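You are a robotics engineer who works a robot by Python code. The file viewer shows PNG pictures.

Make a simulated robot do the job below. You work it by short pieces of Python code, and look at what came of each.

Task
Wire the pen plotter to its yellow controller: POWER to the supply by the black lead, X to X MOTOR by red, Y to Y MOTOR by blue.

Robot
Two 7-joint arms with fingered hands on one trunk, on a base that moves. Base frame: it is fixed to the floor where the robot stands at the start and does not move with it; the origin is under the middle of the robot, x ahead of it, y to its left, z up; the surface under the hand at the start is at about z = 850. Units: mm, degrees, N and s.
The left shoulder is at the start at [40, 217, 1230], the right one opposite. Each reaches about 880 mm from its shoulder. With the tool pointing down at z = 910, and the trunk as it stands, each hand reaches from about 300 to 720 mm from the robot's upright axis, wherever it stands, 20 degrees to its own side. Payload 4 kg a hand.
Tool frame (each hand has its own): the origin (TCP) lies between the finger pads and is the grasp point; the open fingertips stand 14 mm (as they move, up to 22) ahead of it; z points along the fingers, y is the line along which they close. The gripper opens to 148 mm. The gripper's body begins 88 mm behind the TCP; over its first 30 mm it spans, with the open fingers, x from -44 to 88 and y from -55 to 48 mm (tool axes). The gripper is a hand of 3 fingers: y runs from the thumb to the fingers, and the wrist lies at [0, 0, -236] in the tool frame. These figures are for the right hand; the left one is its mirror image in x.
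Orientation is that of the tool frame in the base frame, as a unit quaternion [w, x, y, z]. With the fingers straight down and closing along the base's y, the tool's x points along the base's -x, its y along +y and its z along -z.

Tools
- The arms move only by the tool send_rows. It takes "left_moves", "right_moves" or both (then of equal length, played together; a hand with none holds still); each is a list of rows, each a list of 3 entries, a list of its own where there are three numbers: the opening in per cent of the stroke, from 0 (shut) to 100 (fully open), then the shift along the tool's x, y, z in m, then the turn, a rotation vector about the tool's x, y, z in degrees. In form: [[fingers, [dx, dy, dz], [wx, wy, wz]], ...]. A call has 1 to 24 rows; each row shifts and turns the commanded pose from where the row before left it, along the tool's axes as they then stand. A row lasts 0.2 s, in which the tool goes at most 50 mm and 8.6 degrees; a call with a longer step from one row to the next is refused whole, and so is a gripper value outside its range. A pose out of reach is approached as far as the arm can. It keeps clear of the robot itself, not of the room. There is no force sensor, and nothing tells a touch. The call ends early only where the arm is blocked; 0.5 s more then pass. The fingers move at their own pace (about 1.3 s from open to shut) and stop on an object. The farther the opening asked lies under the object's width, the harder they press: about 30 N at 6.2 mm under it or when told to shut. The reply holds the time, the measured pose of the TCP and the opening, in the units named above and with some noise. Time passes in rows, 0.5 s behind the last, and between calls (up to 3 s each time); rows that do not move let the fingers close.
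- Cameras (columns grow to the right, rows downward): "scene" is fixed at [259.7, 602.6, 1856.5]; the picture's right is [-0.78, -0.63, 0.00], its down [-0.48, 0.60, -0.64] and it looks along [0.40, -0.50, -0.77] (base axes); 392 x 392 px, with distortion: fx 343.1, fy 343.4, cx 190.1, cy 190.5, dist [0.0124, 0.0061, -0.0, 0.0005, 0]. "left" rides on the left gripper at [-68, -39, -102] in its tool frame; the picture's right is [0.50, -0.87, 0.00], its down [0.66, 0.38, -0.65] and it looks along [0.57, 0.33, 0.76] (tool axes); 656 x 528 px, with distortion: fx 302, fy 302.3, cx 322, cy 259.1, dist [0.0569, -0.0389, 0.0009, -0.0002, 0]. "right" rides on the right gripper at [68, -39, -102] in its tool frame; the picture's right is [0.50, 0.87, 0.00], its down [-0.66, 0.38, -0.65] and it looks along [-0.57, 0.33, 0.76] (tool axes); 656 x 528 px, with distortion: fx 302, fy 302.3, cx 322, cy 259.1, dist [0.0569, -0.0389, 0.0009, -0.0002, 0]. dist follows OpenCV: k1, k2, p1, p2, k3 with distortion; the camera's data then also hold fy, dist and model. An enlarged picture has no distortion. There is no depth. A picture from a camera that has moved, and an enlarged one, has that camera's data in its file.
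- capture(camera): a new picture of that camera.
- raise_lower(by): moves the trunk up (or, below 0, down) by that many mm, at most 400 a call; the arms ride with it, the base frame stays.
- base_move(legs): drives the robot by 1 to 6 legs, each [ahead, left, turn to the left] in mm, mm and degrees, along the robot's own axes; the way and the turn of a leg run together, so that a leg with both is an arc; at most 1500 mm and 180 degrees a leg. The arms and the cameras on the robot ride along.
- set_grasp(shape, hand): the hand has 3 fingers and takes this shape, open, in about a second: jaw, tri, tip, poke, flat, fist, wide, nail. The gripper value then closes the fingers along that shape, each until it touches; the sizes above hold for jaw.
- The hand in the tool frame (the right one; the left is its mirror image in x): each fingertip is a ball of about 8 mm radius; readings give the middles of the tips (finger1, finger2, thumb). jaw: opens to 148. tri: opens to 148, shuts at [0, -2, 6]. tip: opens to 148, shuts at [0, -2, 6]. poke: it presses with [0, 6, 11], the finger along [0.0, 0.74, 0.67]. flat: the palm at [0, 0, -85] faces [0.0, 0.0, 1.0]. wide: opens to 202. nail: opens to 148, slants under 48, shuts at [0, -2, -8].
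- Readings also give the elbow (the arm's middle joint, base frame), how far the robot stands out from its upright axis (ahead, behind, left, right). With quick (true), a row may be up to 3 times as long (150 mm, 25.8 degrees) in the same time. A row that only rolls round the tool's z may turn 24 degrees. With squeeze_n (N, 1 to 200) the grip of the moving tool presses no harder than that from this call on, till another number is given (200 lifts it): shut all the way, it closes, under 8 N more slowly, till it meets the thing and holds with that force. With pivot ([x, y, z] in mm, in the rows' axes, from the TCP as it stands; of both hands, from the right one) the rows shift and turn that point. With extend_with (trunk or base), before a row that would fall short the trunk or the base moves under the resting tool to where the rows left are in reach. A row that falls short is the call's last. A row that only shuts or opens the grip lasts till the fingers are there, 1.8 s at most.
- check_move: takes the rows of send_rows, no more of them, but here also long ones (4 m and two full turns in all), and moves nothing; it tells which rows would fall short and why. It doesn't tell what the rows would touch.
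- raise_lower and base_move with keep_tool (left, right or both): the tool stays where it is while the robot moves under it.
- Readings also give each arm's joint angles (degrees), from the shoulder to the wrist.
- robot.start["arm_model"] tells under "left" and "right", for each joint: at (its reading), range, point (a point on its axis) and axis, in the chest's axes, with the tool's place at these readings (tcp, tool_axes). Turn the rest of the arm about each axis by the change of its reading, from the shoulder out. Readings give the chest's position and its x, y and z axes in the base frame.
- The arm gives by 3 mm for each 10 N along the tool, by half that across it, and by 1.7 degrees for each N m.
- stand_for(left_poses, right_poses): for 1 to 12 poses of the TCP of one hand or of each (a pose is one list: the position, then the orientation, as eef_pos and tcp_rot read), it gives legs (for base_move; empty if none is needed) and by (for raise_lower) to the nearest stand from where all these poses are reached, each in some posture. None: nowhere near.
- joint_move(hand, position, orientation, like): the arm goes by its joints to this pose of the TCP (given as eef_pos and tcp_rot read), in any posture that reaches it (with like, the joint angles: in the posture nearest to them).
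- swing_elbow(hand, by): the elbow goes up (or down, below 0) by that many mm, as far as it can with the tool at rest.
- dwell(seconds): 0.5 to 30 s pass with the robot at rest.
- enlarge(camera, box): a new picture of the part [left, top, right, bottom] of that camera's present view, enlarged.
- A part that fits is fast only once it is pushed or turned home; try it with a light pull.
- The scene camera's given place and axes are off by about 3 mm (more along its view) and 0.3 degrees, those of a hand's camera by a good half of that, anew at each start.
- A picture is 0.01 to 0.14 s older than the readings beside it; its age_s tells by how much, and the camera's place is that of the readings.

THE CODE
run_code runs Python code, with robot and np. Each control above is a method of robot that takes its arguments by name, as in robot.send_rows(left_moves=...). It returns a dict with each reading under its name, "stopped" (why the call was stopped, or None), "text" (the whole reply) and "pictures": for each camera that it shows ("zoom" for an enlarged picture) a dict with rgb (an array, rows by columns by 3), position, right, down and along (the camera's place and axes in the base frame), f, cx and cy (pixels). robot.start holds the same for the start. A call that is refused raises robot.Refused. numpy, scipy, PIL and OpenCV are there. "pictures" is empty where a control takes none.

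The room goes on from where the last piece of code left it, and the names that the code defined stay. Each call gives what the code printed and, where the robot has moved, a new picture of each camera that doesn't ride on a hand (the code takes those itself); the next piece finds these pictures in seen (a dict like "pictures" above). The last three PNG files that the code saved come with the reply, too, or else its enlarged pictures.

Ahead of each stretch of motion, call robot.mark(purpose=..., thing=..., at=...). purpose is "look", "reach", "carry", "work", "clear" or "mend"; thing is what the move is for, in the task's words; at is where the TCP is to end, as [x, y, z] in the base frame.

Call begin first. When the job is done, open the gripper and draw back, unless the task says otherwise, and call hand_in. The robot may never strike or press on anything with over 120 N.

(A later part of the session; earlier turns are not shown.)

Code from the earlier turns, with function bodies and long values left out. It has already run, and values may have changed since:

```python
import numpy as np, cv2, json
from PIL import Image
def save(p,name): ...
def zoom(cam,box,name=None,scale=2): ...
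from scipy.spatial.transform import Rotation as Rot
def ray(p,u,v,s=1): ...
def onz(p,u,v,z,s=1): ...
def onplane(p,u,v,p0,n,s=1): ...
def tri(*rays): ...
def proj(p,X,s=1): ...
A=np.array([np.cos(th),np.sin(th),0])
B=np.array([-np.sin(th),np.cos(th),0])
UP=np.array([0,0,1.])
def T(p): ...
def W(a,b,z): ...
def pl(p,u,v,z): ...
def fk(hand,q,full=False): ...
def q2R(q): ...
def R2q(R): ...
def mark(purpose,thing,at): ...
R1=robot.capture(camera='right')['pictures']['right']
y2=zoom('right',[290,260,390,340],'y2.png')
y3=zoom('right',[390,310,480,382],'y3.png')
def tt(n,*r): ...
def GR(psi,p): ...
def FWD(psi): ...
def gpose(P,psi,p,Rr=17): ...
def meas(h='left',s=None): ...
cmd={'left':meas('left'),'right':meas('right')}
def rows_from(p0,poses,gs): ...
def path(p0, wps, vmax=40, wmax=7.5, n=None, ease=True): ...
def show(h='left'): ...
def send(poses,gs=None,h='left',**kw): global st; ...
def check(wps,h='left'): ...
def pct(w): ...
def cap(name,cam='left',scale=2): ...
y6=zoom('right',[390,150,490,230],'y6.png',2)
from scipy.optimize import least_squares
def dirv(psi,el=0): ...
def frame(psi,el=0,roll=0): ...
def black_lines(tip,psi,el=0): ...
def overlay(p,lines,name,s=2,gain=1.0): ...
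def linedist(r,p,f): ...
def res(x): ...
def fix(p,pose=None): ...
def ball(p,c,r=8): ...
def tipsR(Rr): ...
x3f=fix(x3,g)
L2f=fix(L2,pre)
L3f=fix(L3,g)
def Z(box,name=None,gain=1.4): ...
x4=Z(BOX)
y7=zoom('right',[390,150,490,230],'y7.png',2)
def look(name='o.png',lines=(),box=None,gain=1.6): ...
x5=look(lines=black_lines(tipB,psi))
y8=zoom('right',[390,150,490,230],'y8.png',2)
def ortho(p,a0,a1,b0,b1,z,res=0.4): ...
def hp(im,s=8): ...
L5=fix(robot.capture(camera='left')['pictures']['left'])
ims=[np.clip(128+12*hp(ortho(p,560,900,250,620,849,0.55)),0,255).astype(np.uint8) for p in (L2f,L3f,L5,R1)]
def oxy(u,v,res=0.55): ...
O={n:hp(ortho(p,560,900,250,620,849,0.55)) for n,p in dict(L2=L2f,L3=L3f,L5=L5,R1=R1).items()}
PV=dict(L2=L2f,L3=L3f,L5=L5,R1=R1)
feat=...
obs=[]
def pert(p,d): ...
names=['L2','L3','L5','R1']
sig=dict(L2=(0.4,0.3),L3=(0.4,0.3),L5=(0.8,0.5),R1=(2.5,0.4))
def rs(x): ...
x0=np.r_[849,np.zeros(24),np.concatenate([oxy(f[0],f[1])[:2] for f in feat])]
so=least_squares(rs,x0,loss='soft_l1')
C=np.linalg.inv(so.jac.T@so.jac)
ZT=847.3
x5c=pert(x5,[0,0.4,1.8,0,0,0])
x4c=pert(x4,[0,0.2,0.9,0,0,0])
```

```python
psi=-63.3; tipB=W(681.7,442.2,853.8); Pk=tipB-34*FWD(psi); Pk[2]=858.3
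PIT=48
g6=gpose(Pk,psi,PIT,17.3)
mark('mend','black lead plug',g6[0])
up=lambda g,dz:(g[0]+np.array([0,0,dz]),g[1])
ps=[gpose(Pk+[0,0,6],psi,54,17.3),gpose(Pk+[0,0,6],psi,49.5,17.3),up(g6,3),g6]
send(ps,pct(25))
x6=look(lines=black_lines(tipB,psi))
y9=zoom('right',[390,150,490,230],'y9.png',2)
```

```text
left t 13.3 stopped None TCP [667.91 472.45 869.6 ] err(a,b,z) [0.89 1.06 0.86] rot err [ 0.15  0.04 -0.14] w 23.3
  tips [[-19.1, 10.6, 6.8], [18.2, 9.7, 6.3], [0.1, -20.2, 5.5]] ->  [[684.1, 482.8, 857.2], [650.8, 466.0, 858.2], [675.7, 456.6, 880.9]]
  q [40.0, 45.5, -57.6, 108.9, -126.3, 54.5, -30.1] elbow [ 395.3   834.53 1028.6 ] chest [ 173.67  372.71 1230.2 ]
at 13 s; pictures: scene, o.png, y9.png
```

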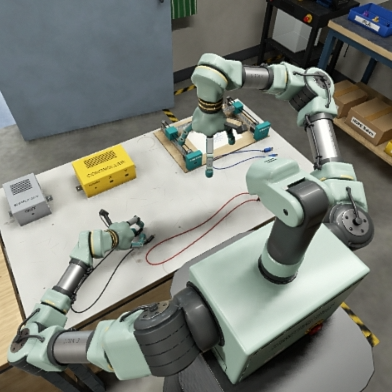

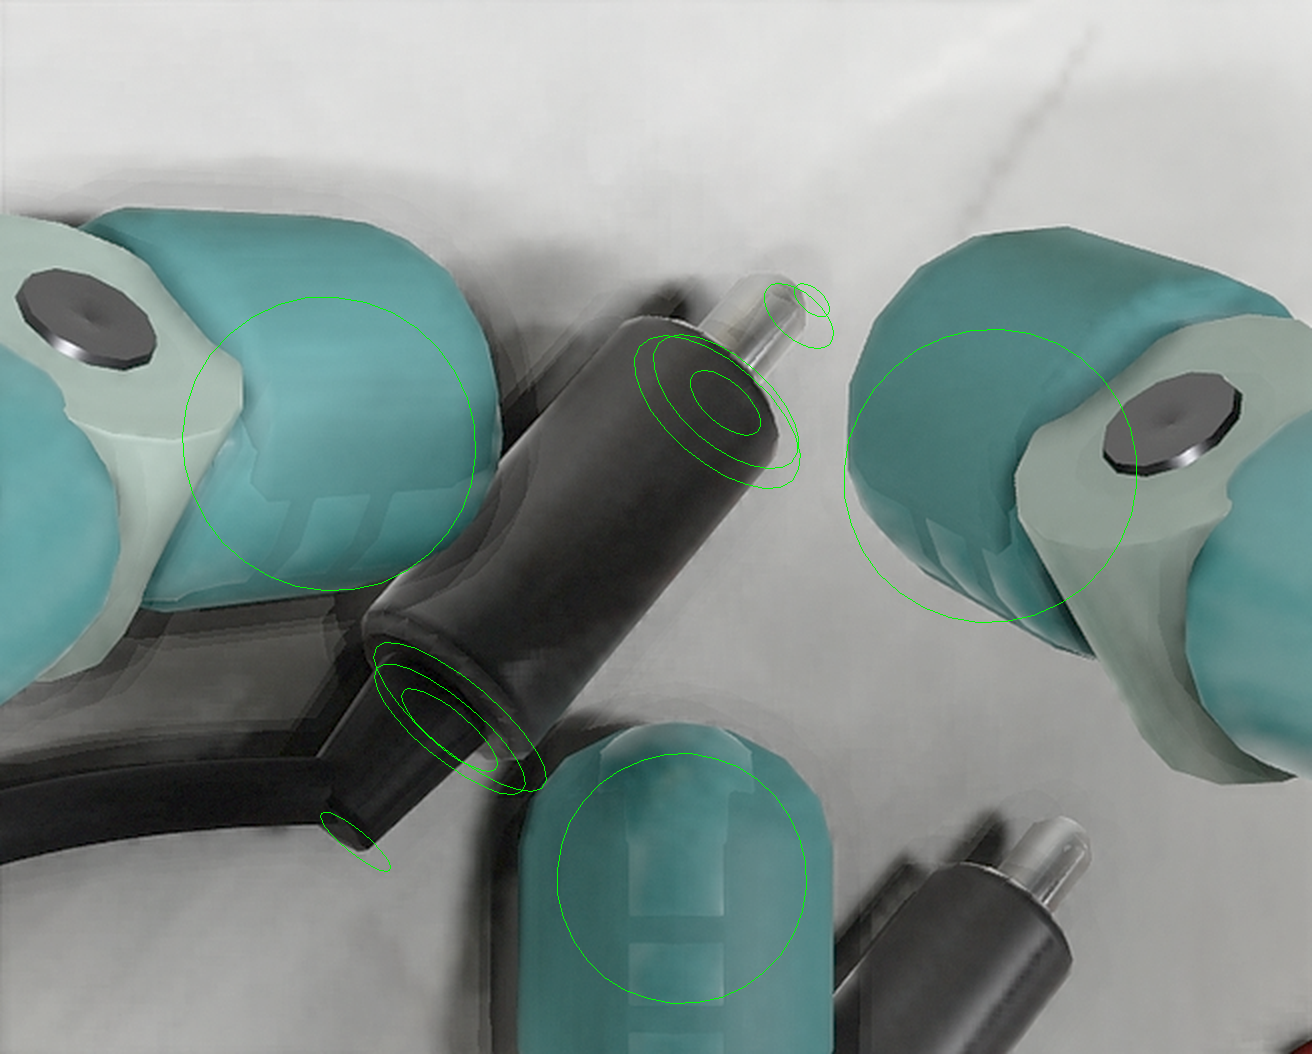

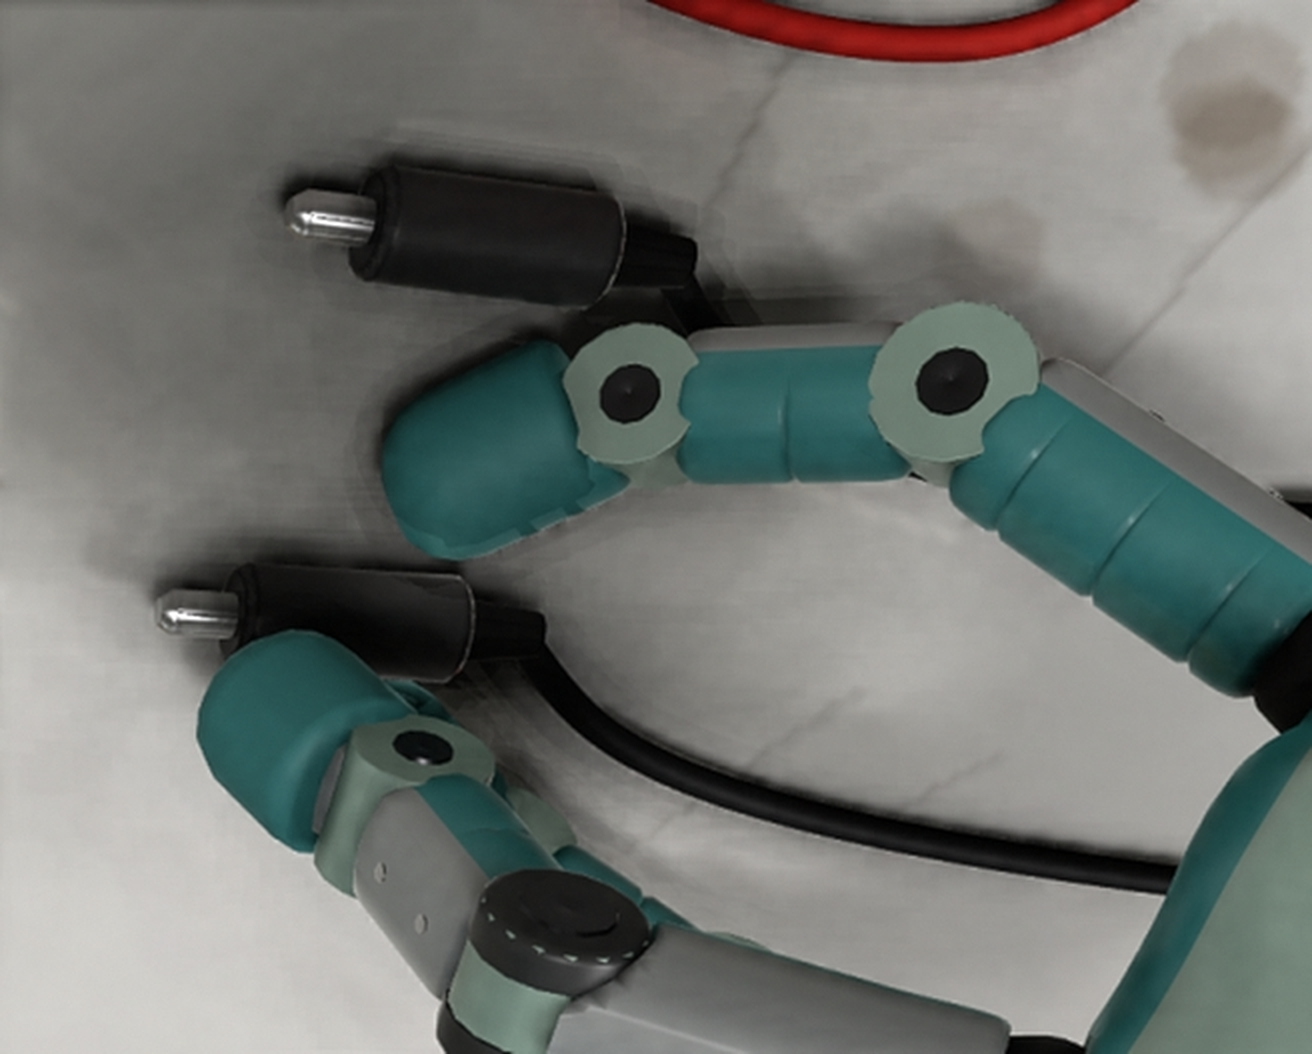

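```python
lft=np.cross(UP,FWD(psi))
g7=(g6[0]+np.array([0,0,-1.8])+1.0*lft,g6[1])
send([g7,g7,g7,g7],[pct(25),pct(12),pct(12),pct(12)],squeeze_n=10)
x7=look(lines=black_lines(tipB,psi))
y10=zoom('right',[390,150,490,230],'y10.png',2)
```

```text
left t 15.0 stopped None TCP [667.72 473.23 868.9 ] err(a,b,z) [-0.19  1.39  1.96] rot err [ 0.09  0.18 -0.09] w 12.3
  tips [[-12.7, 6.8, 5.9], [13.1, 7.8, 5.9], [-0.6, -14.3, 6.5]] ->  [[679.0, 479.1, 859.9], [655.6, 468.1, 859.2], [674.7, 460.6, 875.1]]
  q [39.8, 45.4, -57.6, 108.6, -126.1, 54.3, -30.3] elbow [ 394.84  831.16 1029.3 ] chest [ 173.8   372.66 1230.2 ]
at 15 s; pictures: scene, o.png, y10.png
```

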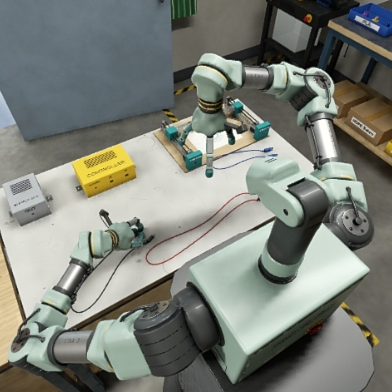

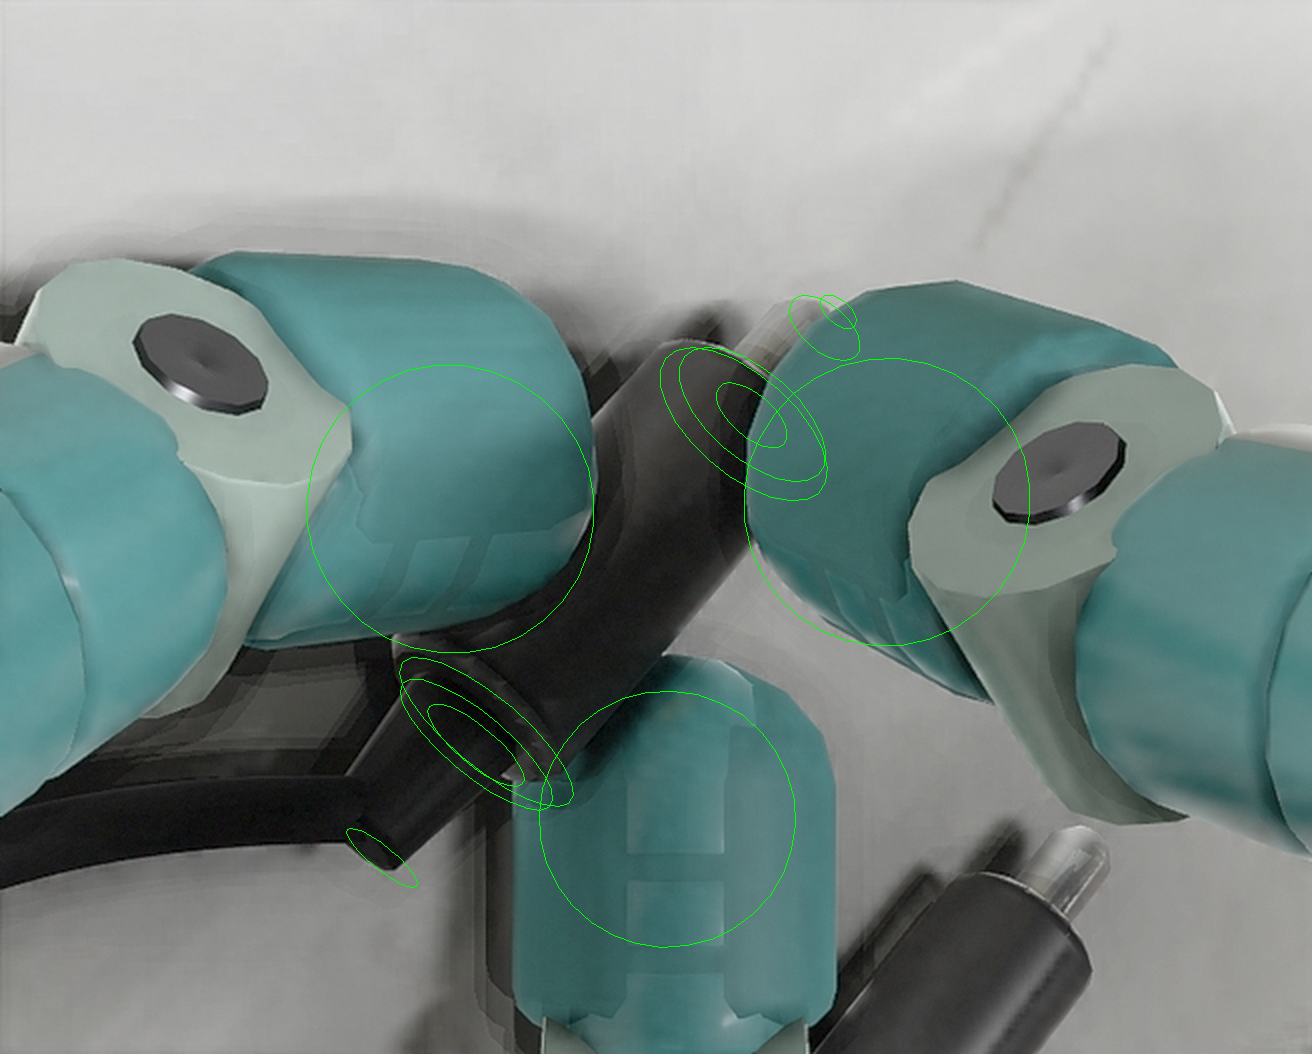

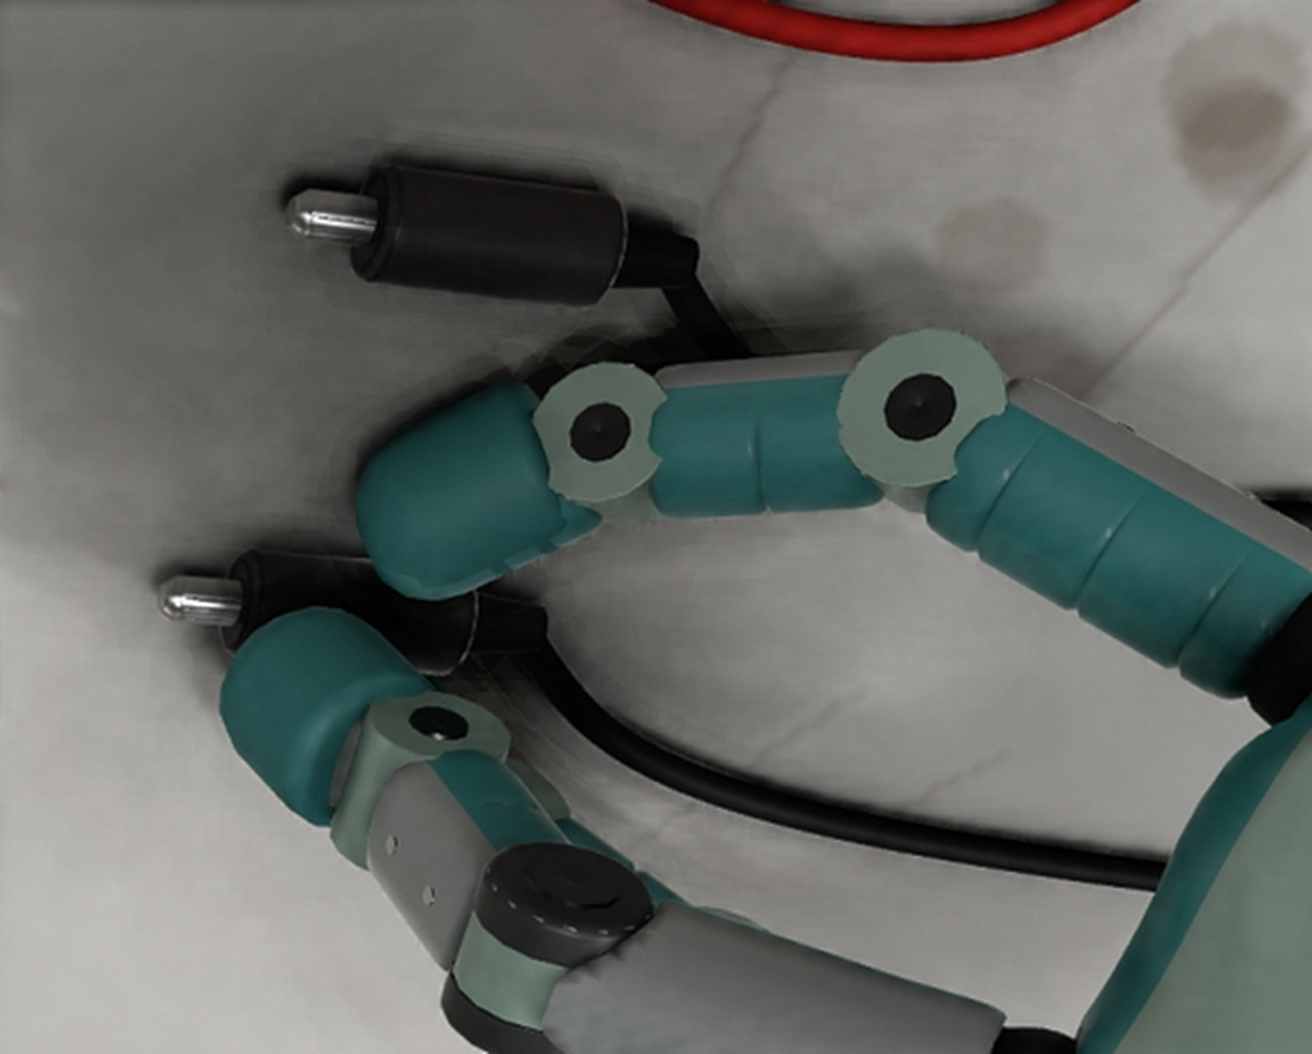

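```python
g8=up(g7,-1.8)
send([g8,g8],pct(23))
x8=look(lines=black_lines(tipB,psi))
y11=zoom('right',[390,150,490,230],'y11.png',2)
for x in (x6,x7,x8): print(T(x['raw']['position']-x['position']))
```

```text
left t 15.8 stopped None TCP [667.6  473.29 869.2 ] err(a,b,z) [-0.32  1.45  4.06] rot err [-0.13  0.04 -0.19] w 24.5
  tips [[-16.4, 8.8, 4.9], [15.8, 9.1, 4.9], [0.3, -20.5, 5.9]] ->  [[681.3, 482.6, 859.4], [652.4, 468.4, 859.2], [675.4, 457.0, 880.5]]
  q [39.8, 45.4, -57.6, 108.6, -126.1, 54.2, -30.4] elbow [ 394.84  831.16 1029.3 ] chest [ 173.39  372.61 1230.2 ]
[1.71 1.57 0.37]
[ 0.38 -0.01  1.87]
[0.09 0.21 4.07]
at 16 s; pictures: scene, o.png, y11.png
```

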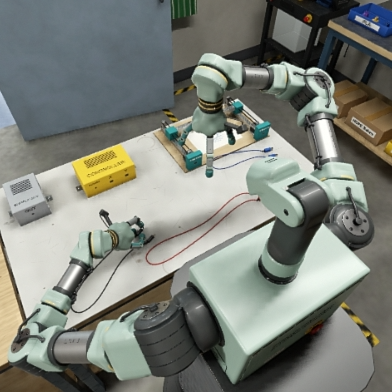

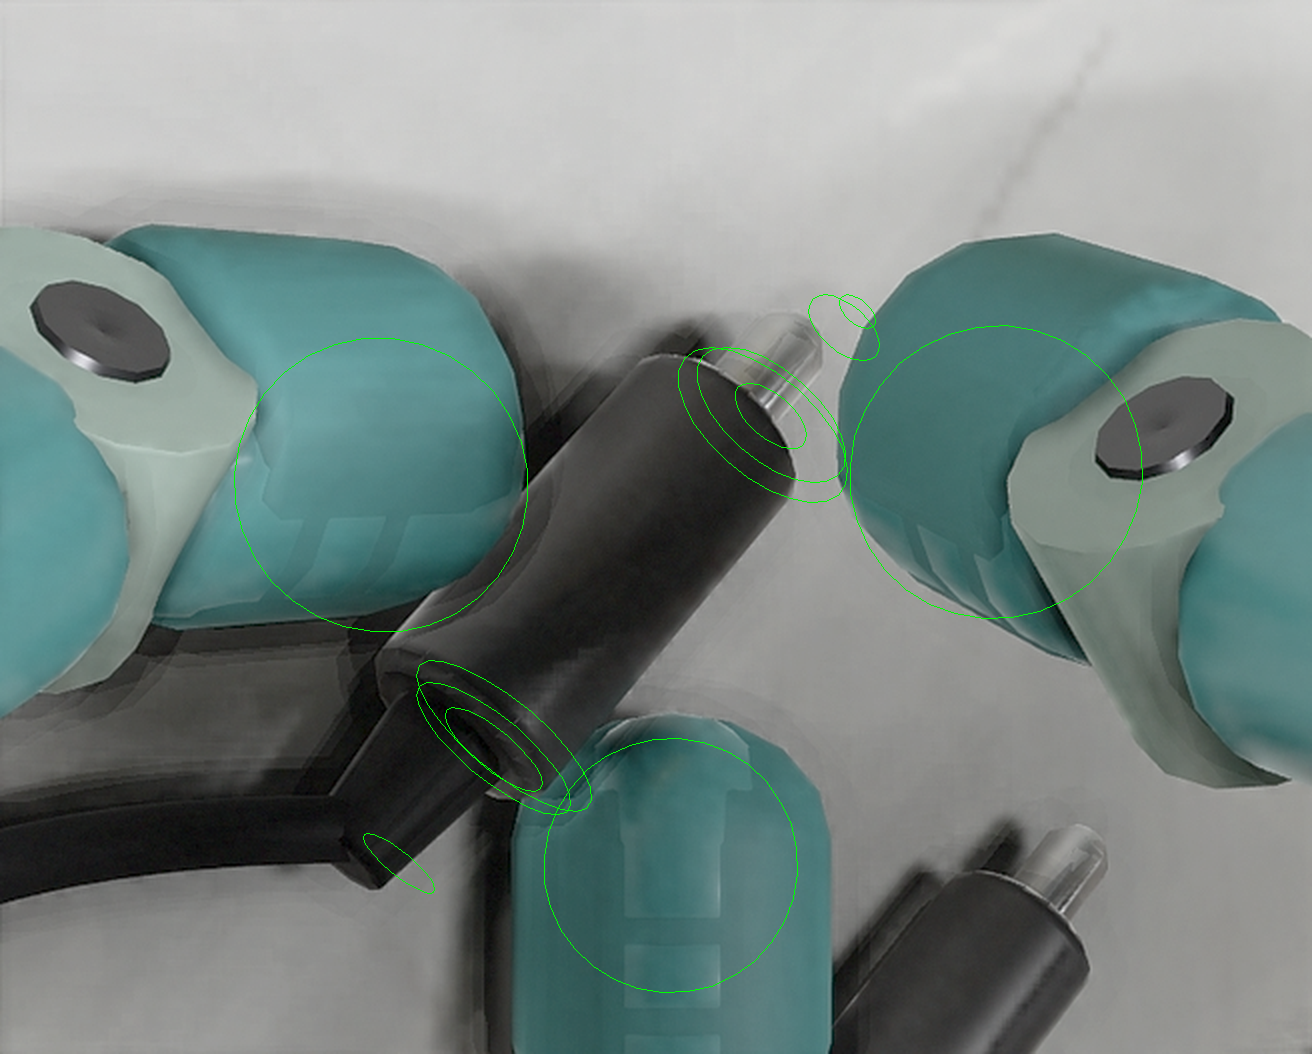

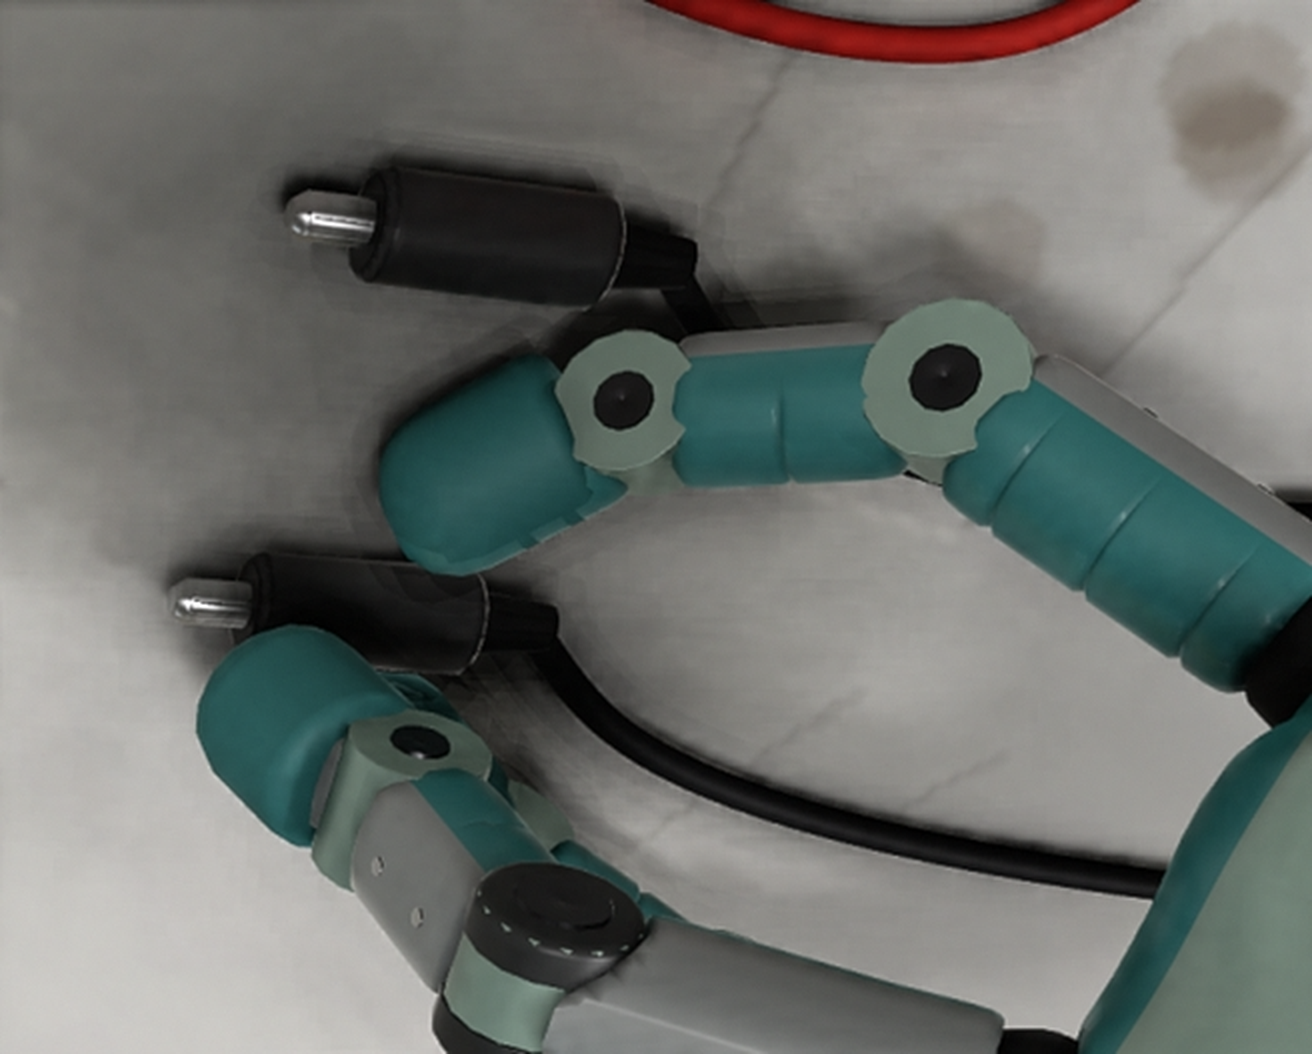

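```python
g9=up(g7,-0.3)
send([g9,g9,g9],pct(10),squeeze_n=14)
x9=look('o1.png',lines=black_lines(tipB,psi))
mark('carry','black lead plug',gpose(W(895,762,887),0,PIT)[0])
send([up(g9,4),up(g9,12),up(g9,22)])
x10=look('o2.png')
y12=zoom('right',[390,150,490,230],'y12.png',2)
```

```text
left t 17.1 stopped None TCP [667.97 473.43 868.6 ] err(a,b,z) [0.06 1.59 1.96] rot err [-0.01  0.04 -0.29] w 12.6
  tips [[-11.3, 3.2, 2.6], [10.1, 3.5, 3.4], [0.1, -3.7, 0.7]] ->  [[678.0, 478.6, 864.5], [659.0, 468.8, 863.7], [669.2, 470.7, 870.9]]
  q [39.9, 45.3, -57.6, 108.5, -126.0, 54.3, -30.4] elbow [ 394.84  831.16 1029.3 ] chest [ 173.67  372.71 1230.2 ]
left t 18.4 stopped None TCP [668.4  472.84 890.3 ] err(a,b,z) [0.49 1.01 1.66] rot err [ 0.09  0.18 -0.09] w 12.5
  tips [[-9.6, 3.5, 4.3], [10.4, 3.4, 3.9], [0.0, -4.4, 1.4]] ->  [[677.3, 476.4, 884.8], [659.4, 467.6, 885.2], [670.2, 469.3, 892.6]]
  q [41.8, 46.1, -57.1, 110.9, -126.4, 56.8, -28.6] elbow [ 397.11  835.1  1035.  ] chest [ 173.8   372.66 1230.2 ]
at 18 s; pictures: scene, o1.png, o2.png, y12.png
```

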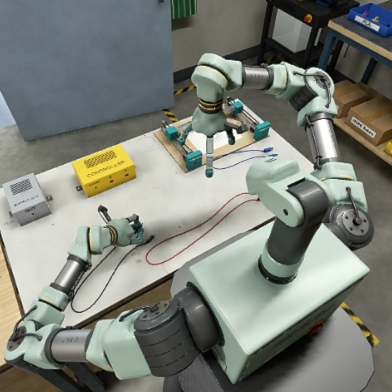

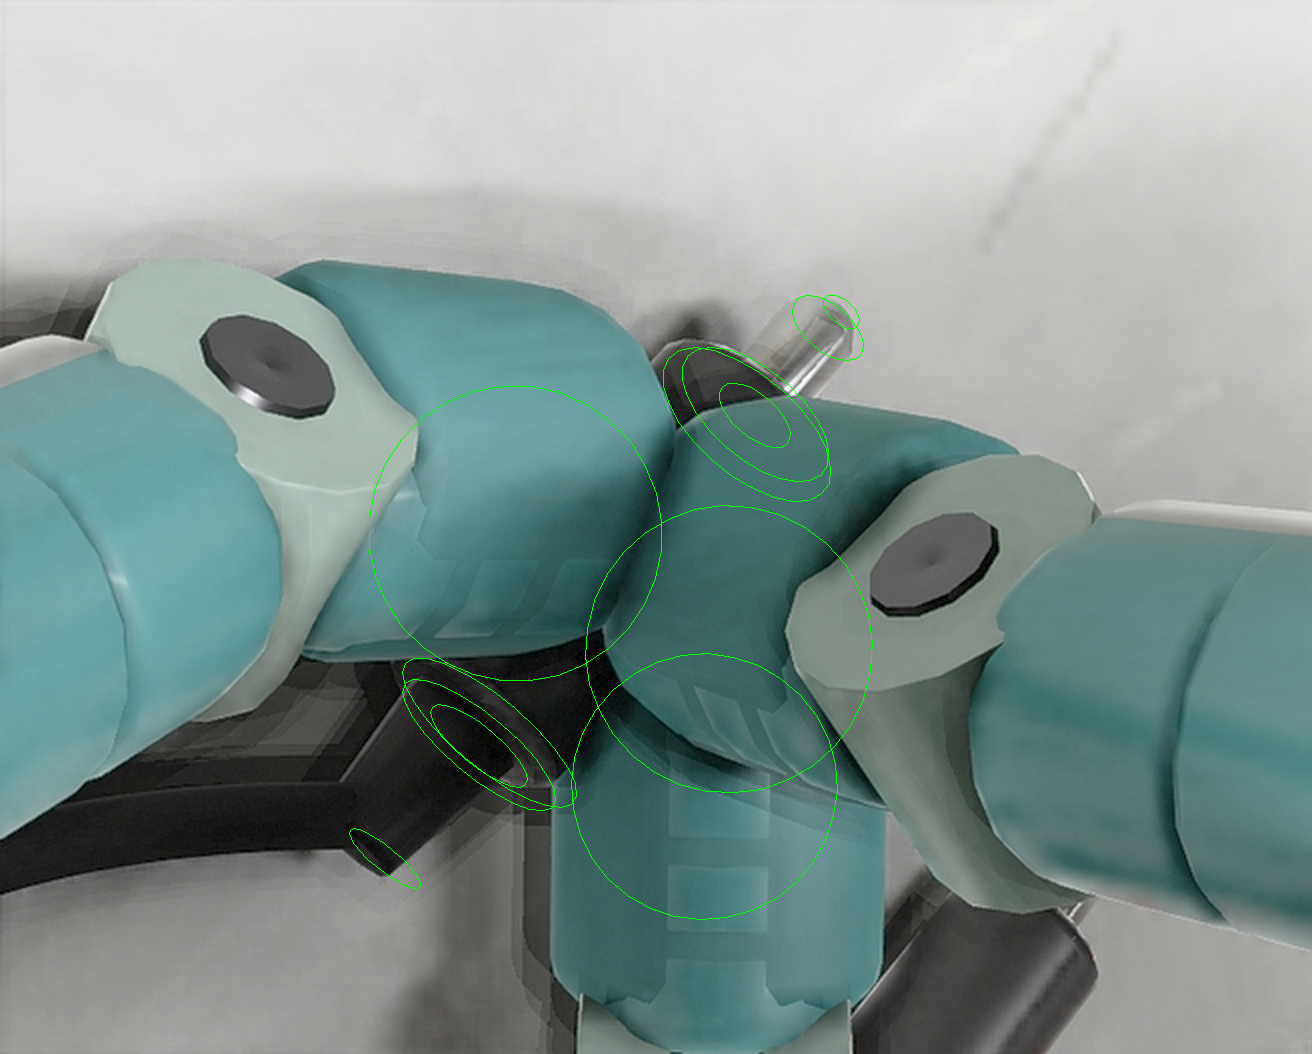

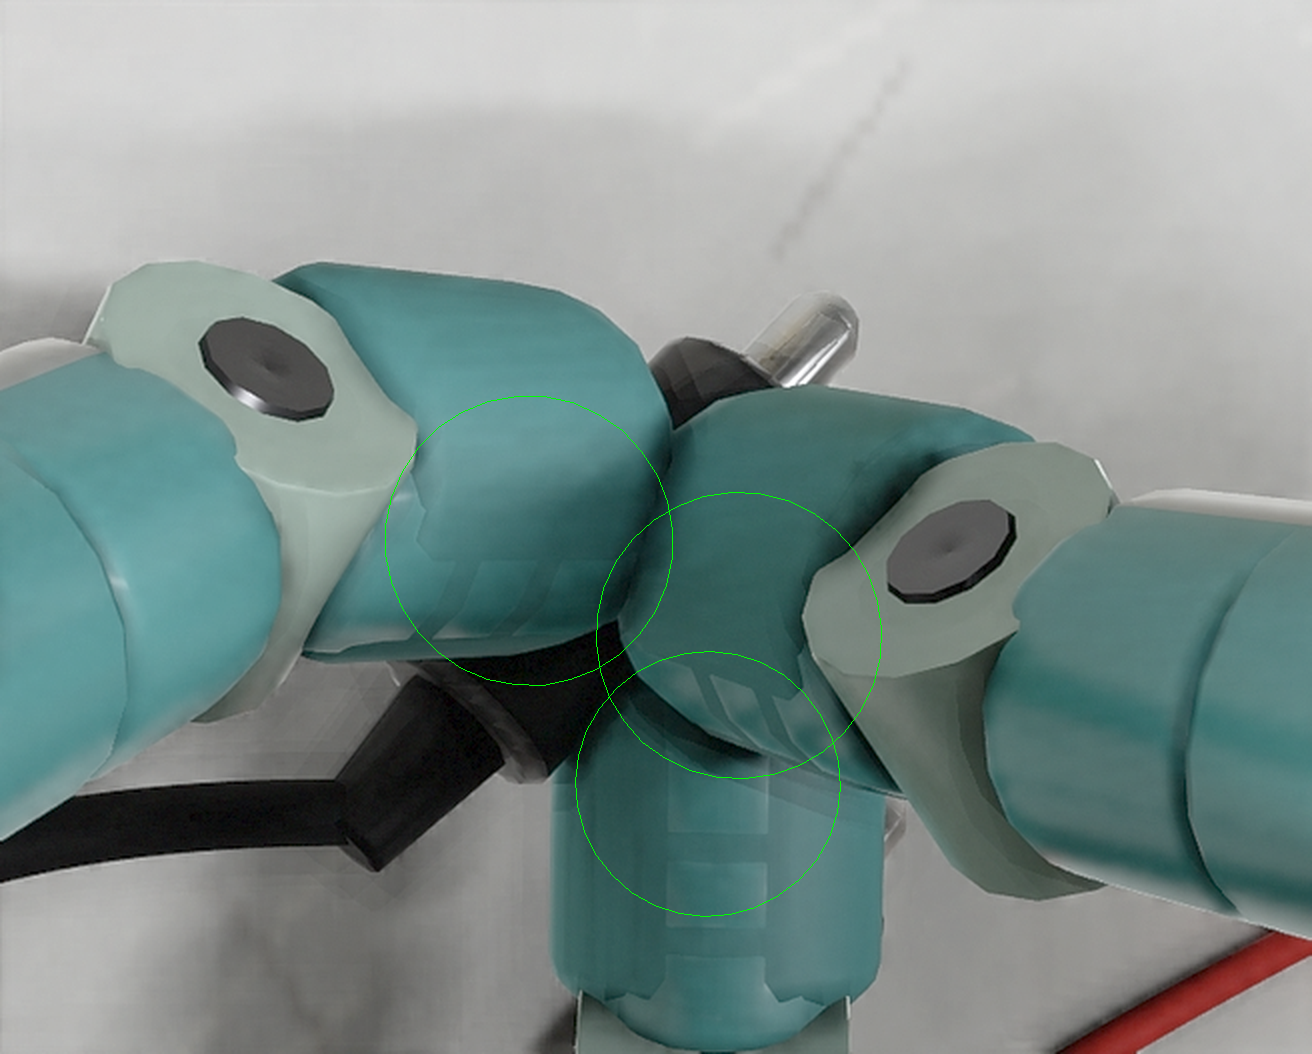

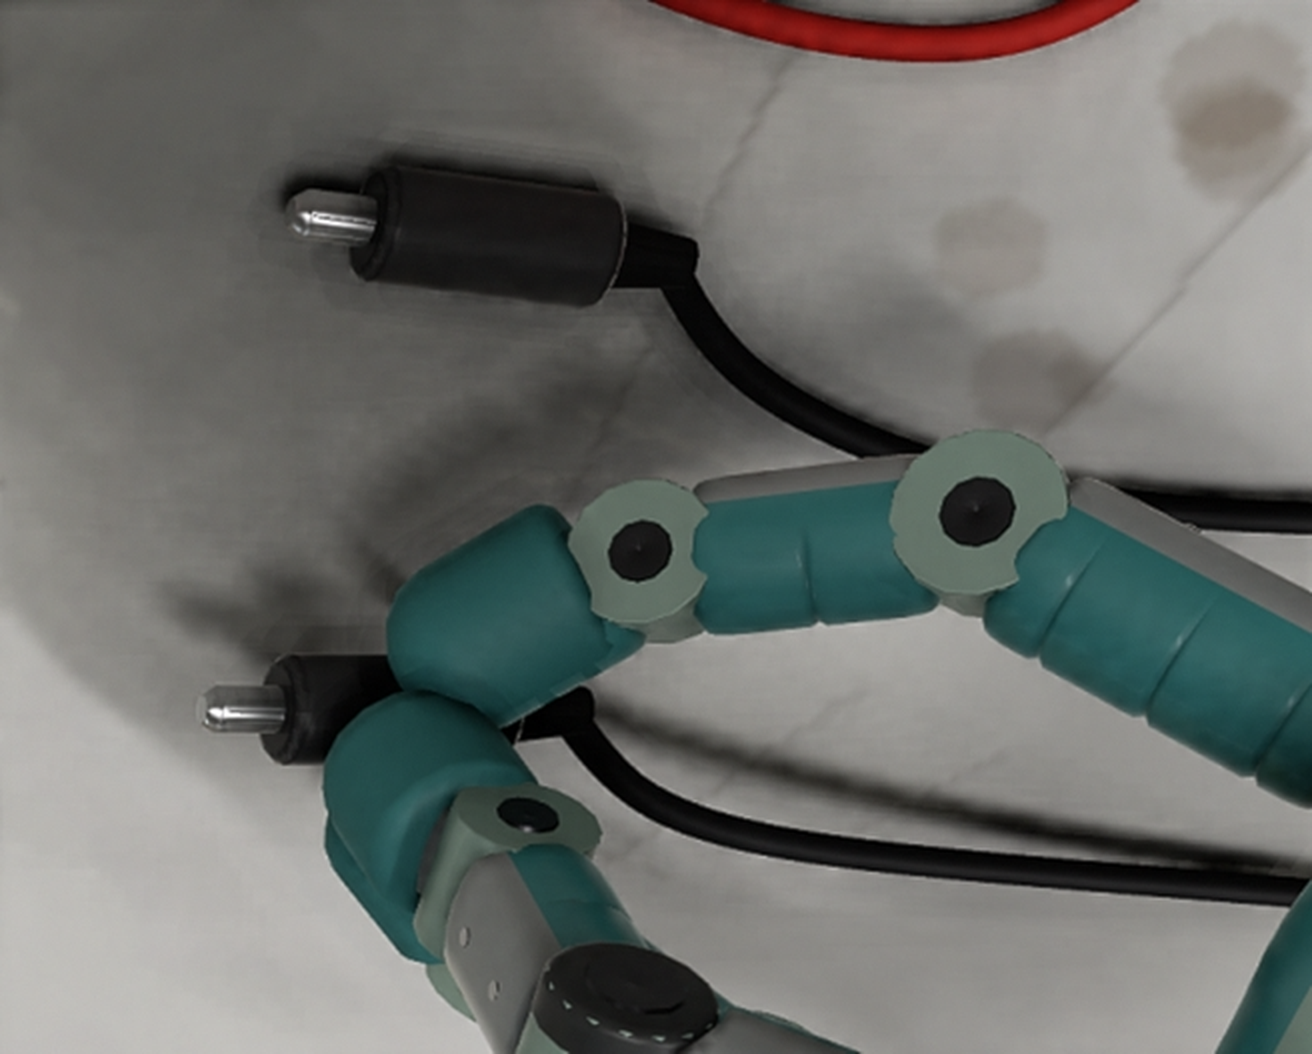

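```python
ZT=848.5
P9=g9[0]+np.array(W(0.1,1.2,2.0)); x9c=fix(x9,(P9,g9[1]))
t_=onz(x9c,826,328,ZT+6.5,2); e_=onz(x9c,365,850,ZT+6.5,2)
fh=(t_-e_)/np.linalg.norm(t_-e_); tipH=g9[1].T@(t_+2.2*fh-P9); fH=g9[1].T@fh; print('tip in tool',tipH,fH,np.linalg.norm(t_-e_),np.degrees(np.arctan2(fh@B,fh@A)))
P10=cmd['left'][0]+W(0.3,1.0,1.5); x10c=fix(x10,(P10,g9[1]))
dR=np.array([0.89,-1.18,-0.63,-0.14,-0.29,0.19])
for d_ in (dR*0,dR):
    X=tt('pin',ray(x10c,828,323,2),ray(pert(y12,d_),218,708,2)); print(g9[1].T@(X-P10))
    X=tt('boot',ray(x10c,358,845,2),ray(pert(y12,d_),586,712,2)); print(g9[1].T@(X-P10))
    y3c=pert(y3,d_); y2c=pert(y2,d_)
    e0=onz(y3c,530,142,ZT,2); e1=onz(y3c,980,326,ZT,2); print('supply edge',T(e0),T(e1),'socket',T(onplane(y3c,842,443,(e0+e1)/2,A,2)))
    e0=onz(y2c,95,84,ZT,2); e1=onz(y2c,1125,509,ZT,2); print('ctrl edge',T(e0),T(e1),'socket',T(onplane(y2c,983,621,e1,A,2)),T(onplane(y2c,645,489,(e0+e1)/2,A,2)),T(onplane(y2c,283,346,e0,A,2)))
```

```text
tip in tool [  1.44 -12.44  34.21] [ 0.03 -0.67  0.74] 47.18640447511145 -64.89847483974549
pin [681.53 445.82 878.49] [0.38, 0.38]
[  0.24 -11.5   30.18]
boot [660.91 486.18 874.77] [0.0, 0.0]
[ 0.53 21.6  -1.02]
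supply edge [904.26 705.55 848.5 ] [903.47 804.42 848.5 ] socket [903.86 756.58 887.31]
ctrl edge [905.76 369.13 848.5 ] [904.88 561.5  848.5 ] socket [904.88 527.32 887.06] [905.32 464.96 887.23] [905.76 402.57 887.08]
pin [682.86 445.5  878.85] [1.01, 1.01]
[ -0.8  -12.35  30.59]
boot [662.29 485.88 875.32] [1.3, 1.3]
[-0.57 20.6  -0.72]
supply edge [907.32 707.09 848.5 ] [906.16 806.13 848.5 ] socket [906.74 758.57 887.16]
ctrl edge [910.11 369.85 848.5 ] [908.49 562.71 848.5 ] socket [908.49 528.55 887.07] [909.3  466.1  887.11] [910.11 403.58 886.82]
at 18 s; pictures: none, as the robot has not moved
```

```python
tipH=np.array([0.2,-13.1,31.7])
def tpose(X,psi,p,tH=None):
    R=GR(psi,p); return (np.array(X)-R@(tipH if tH is None else tH),R)
OFF=W(0.3,1.0,1.3)
SUP=W(905,757.5,887.2)
wps=[tpose(W(730,540,920),-45,46),tpose(W(820,720,915),-10,44),tpose(SUP-OFF-42*A,0,43.3)]
ps=path(cmd['left'],wps,vmax=32,wmax=6); print(len(ps))
send(ps)
x11=look('o1.png',box=[270,100,450,260])
y13=zoom('right',[390,290,490,370],'y13.png',2)
L11=cap('l11.png')
```

```text
14
left t 22.0 stopped None TCP [830.74 757.27 900.9 ] err(a,b,z) [-0.69  0.57  0.91] rot err [-0.14  0.13 -0.05] w 9.1
  tips [[-12.6, 6.9, 6.4], [11.9, 7.1, 6.0], [-0.2, -12.8, 6.3]] ->  [[830.1, 769.8, 891.5], [829.7, 745.3, 891.7], [844.4, 757.5, 905.1]]
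  q [44.6, 48.6, -44.5, 87.1, -157.1, 66.8, 11.9] elbow [ 401.96  851.62 1063.4 ] chest [ 173.91  373.23 1230.2 ]
at 22 s; pictures: scene, o1.png, y13.png, l11.png
```

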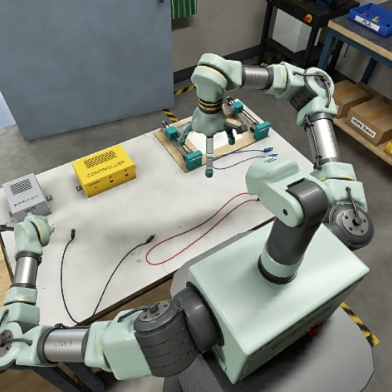

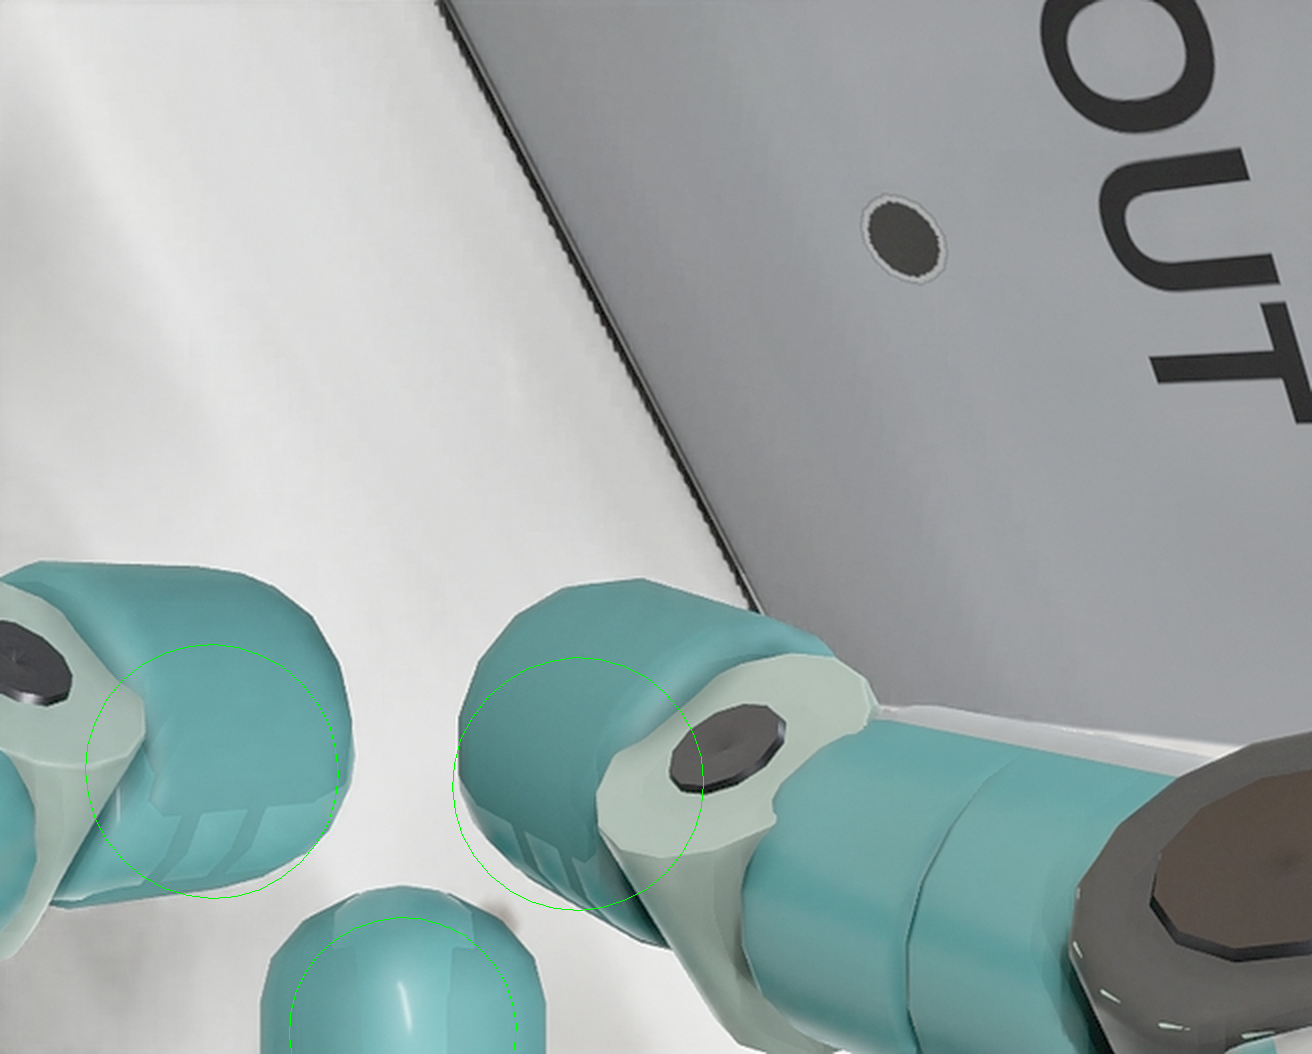

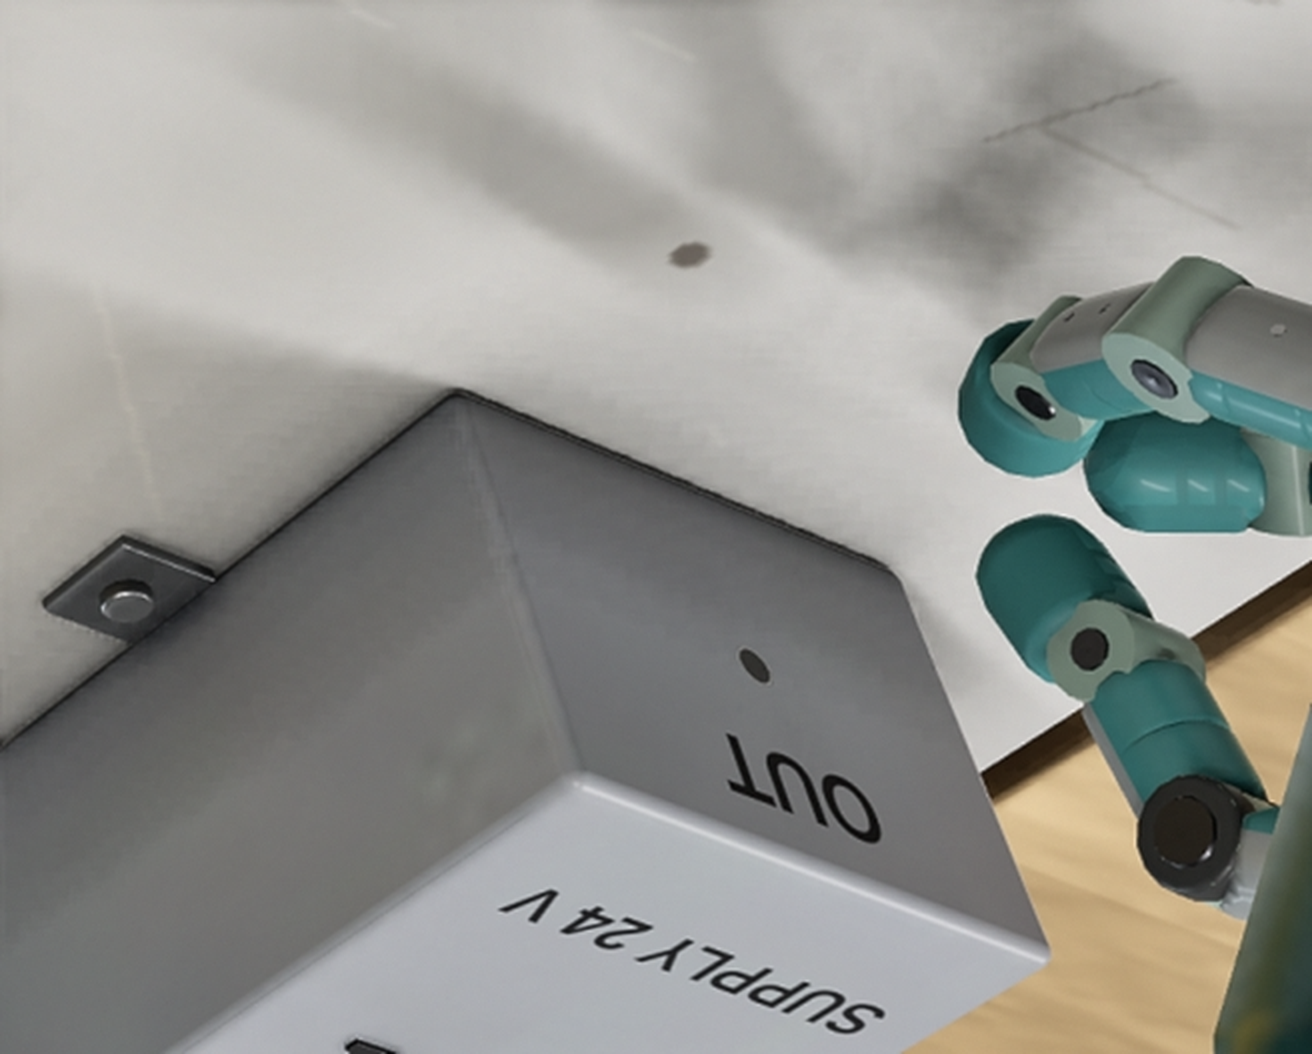

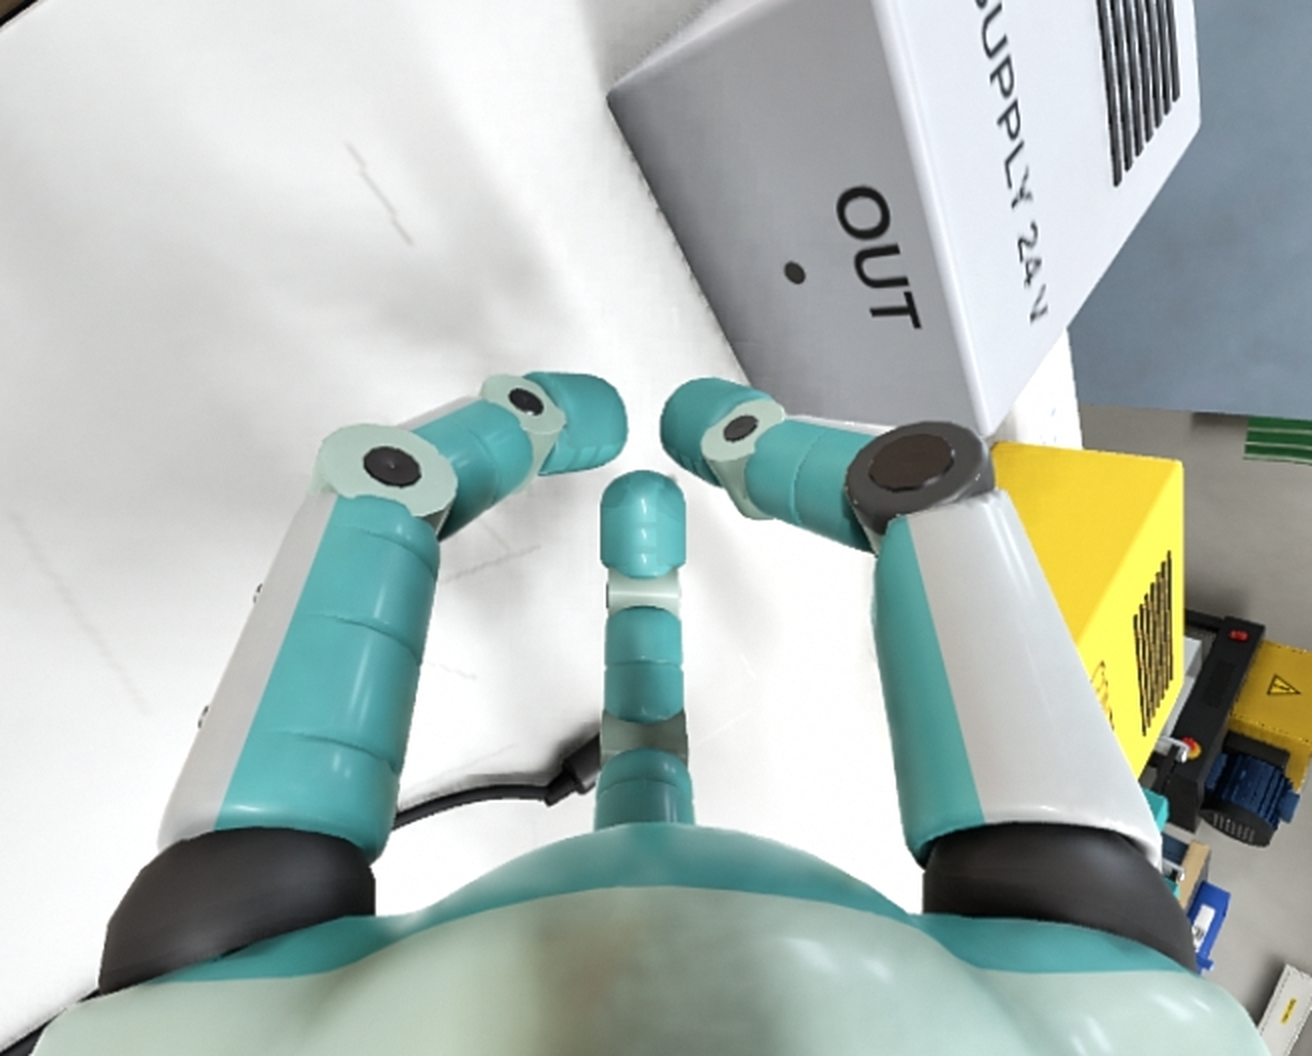

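```python
P11=meas()[0]; print(T(x11['raw']['position']-x11['position']))
x11c=fix(x11,(cmd['left'][0]+W(-0.3,0.6,0.9),cmd['left'][1]))
for d_ in (dR*0,dR):
    tt('socket',ray(x11c,904,238,2),ray(pert(y13,d_),755,666,2))
    tt('corner',ray(fix(L11,x11c['cmd']),608,97,2),ray(pert(y13,d_),897,575,2))
R2=cap('r2.png','right')
y14=zoom('right',[400,230,500,310],'y14.png',2)
s14=zoom('scene',[40,215,170,345],'s14.png',2)
```

```text
[-0.86 -0.12 -0.1 ]
socket [906.05 756.41 887.17] [0.16, 0.16]
corner [907.71 810.78 848.14] [0.39, 0.39]
socket [906.88 756.38 887.76] [0.84, 0.84]
corner [908.46 810.75 848.84] [0.64, 0.64]
at 22 s; pictures: r2.png, y14.png, s14.png
```

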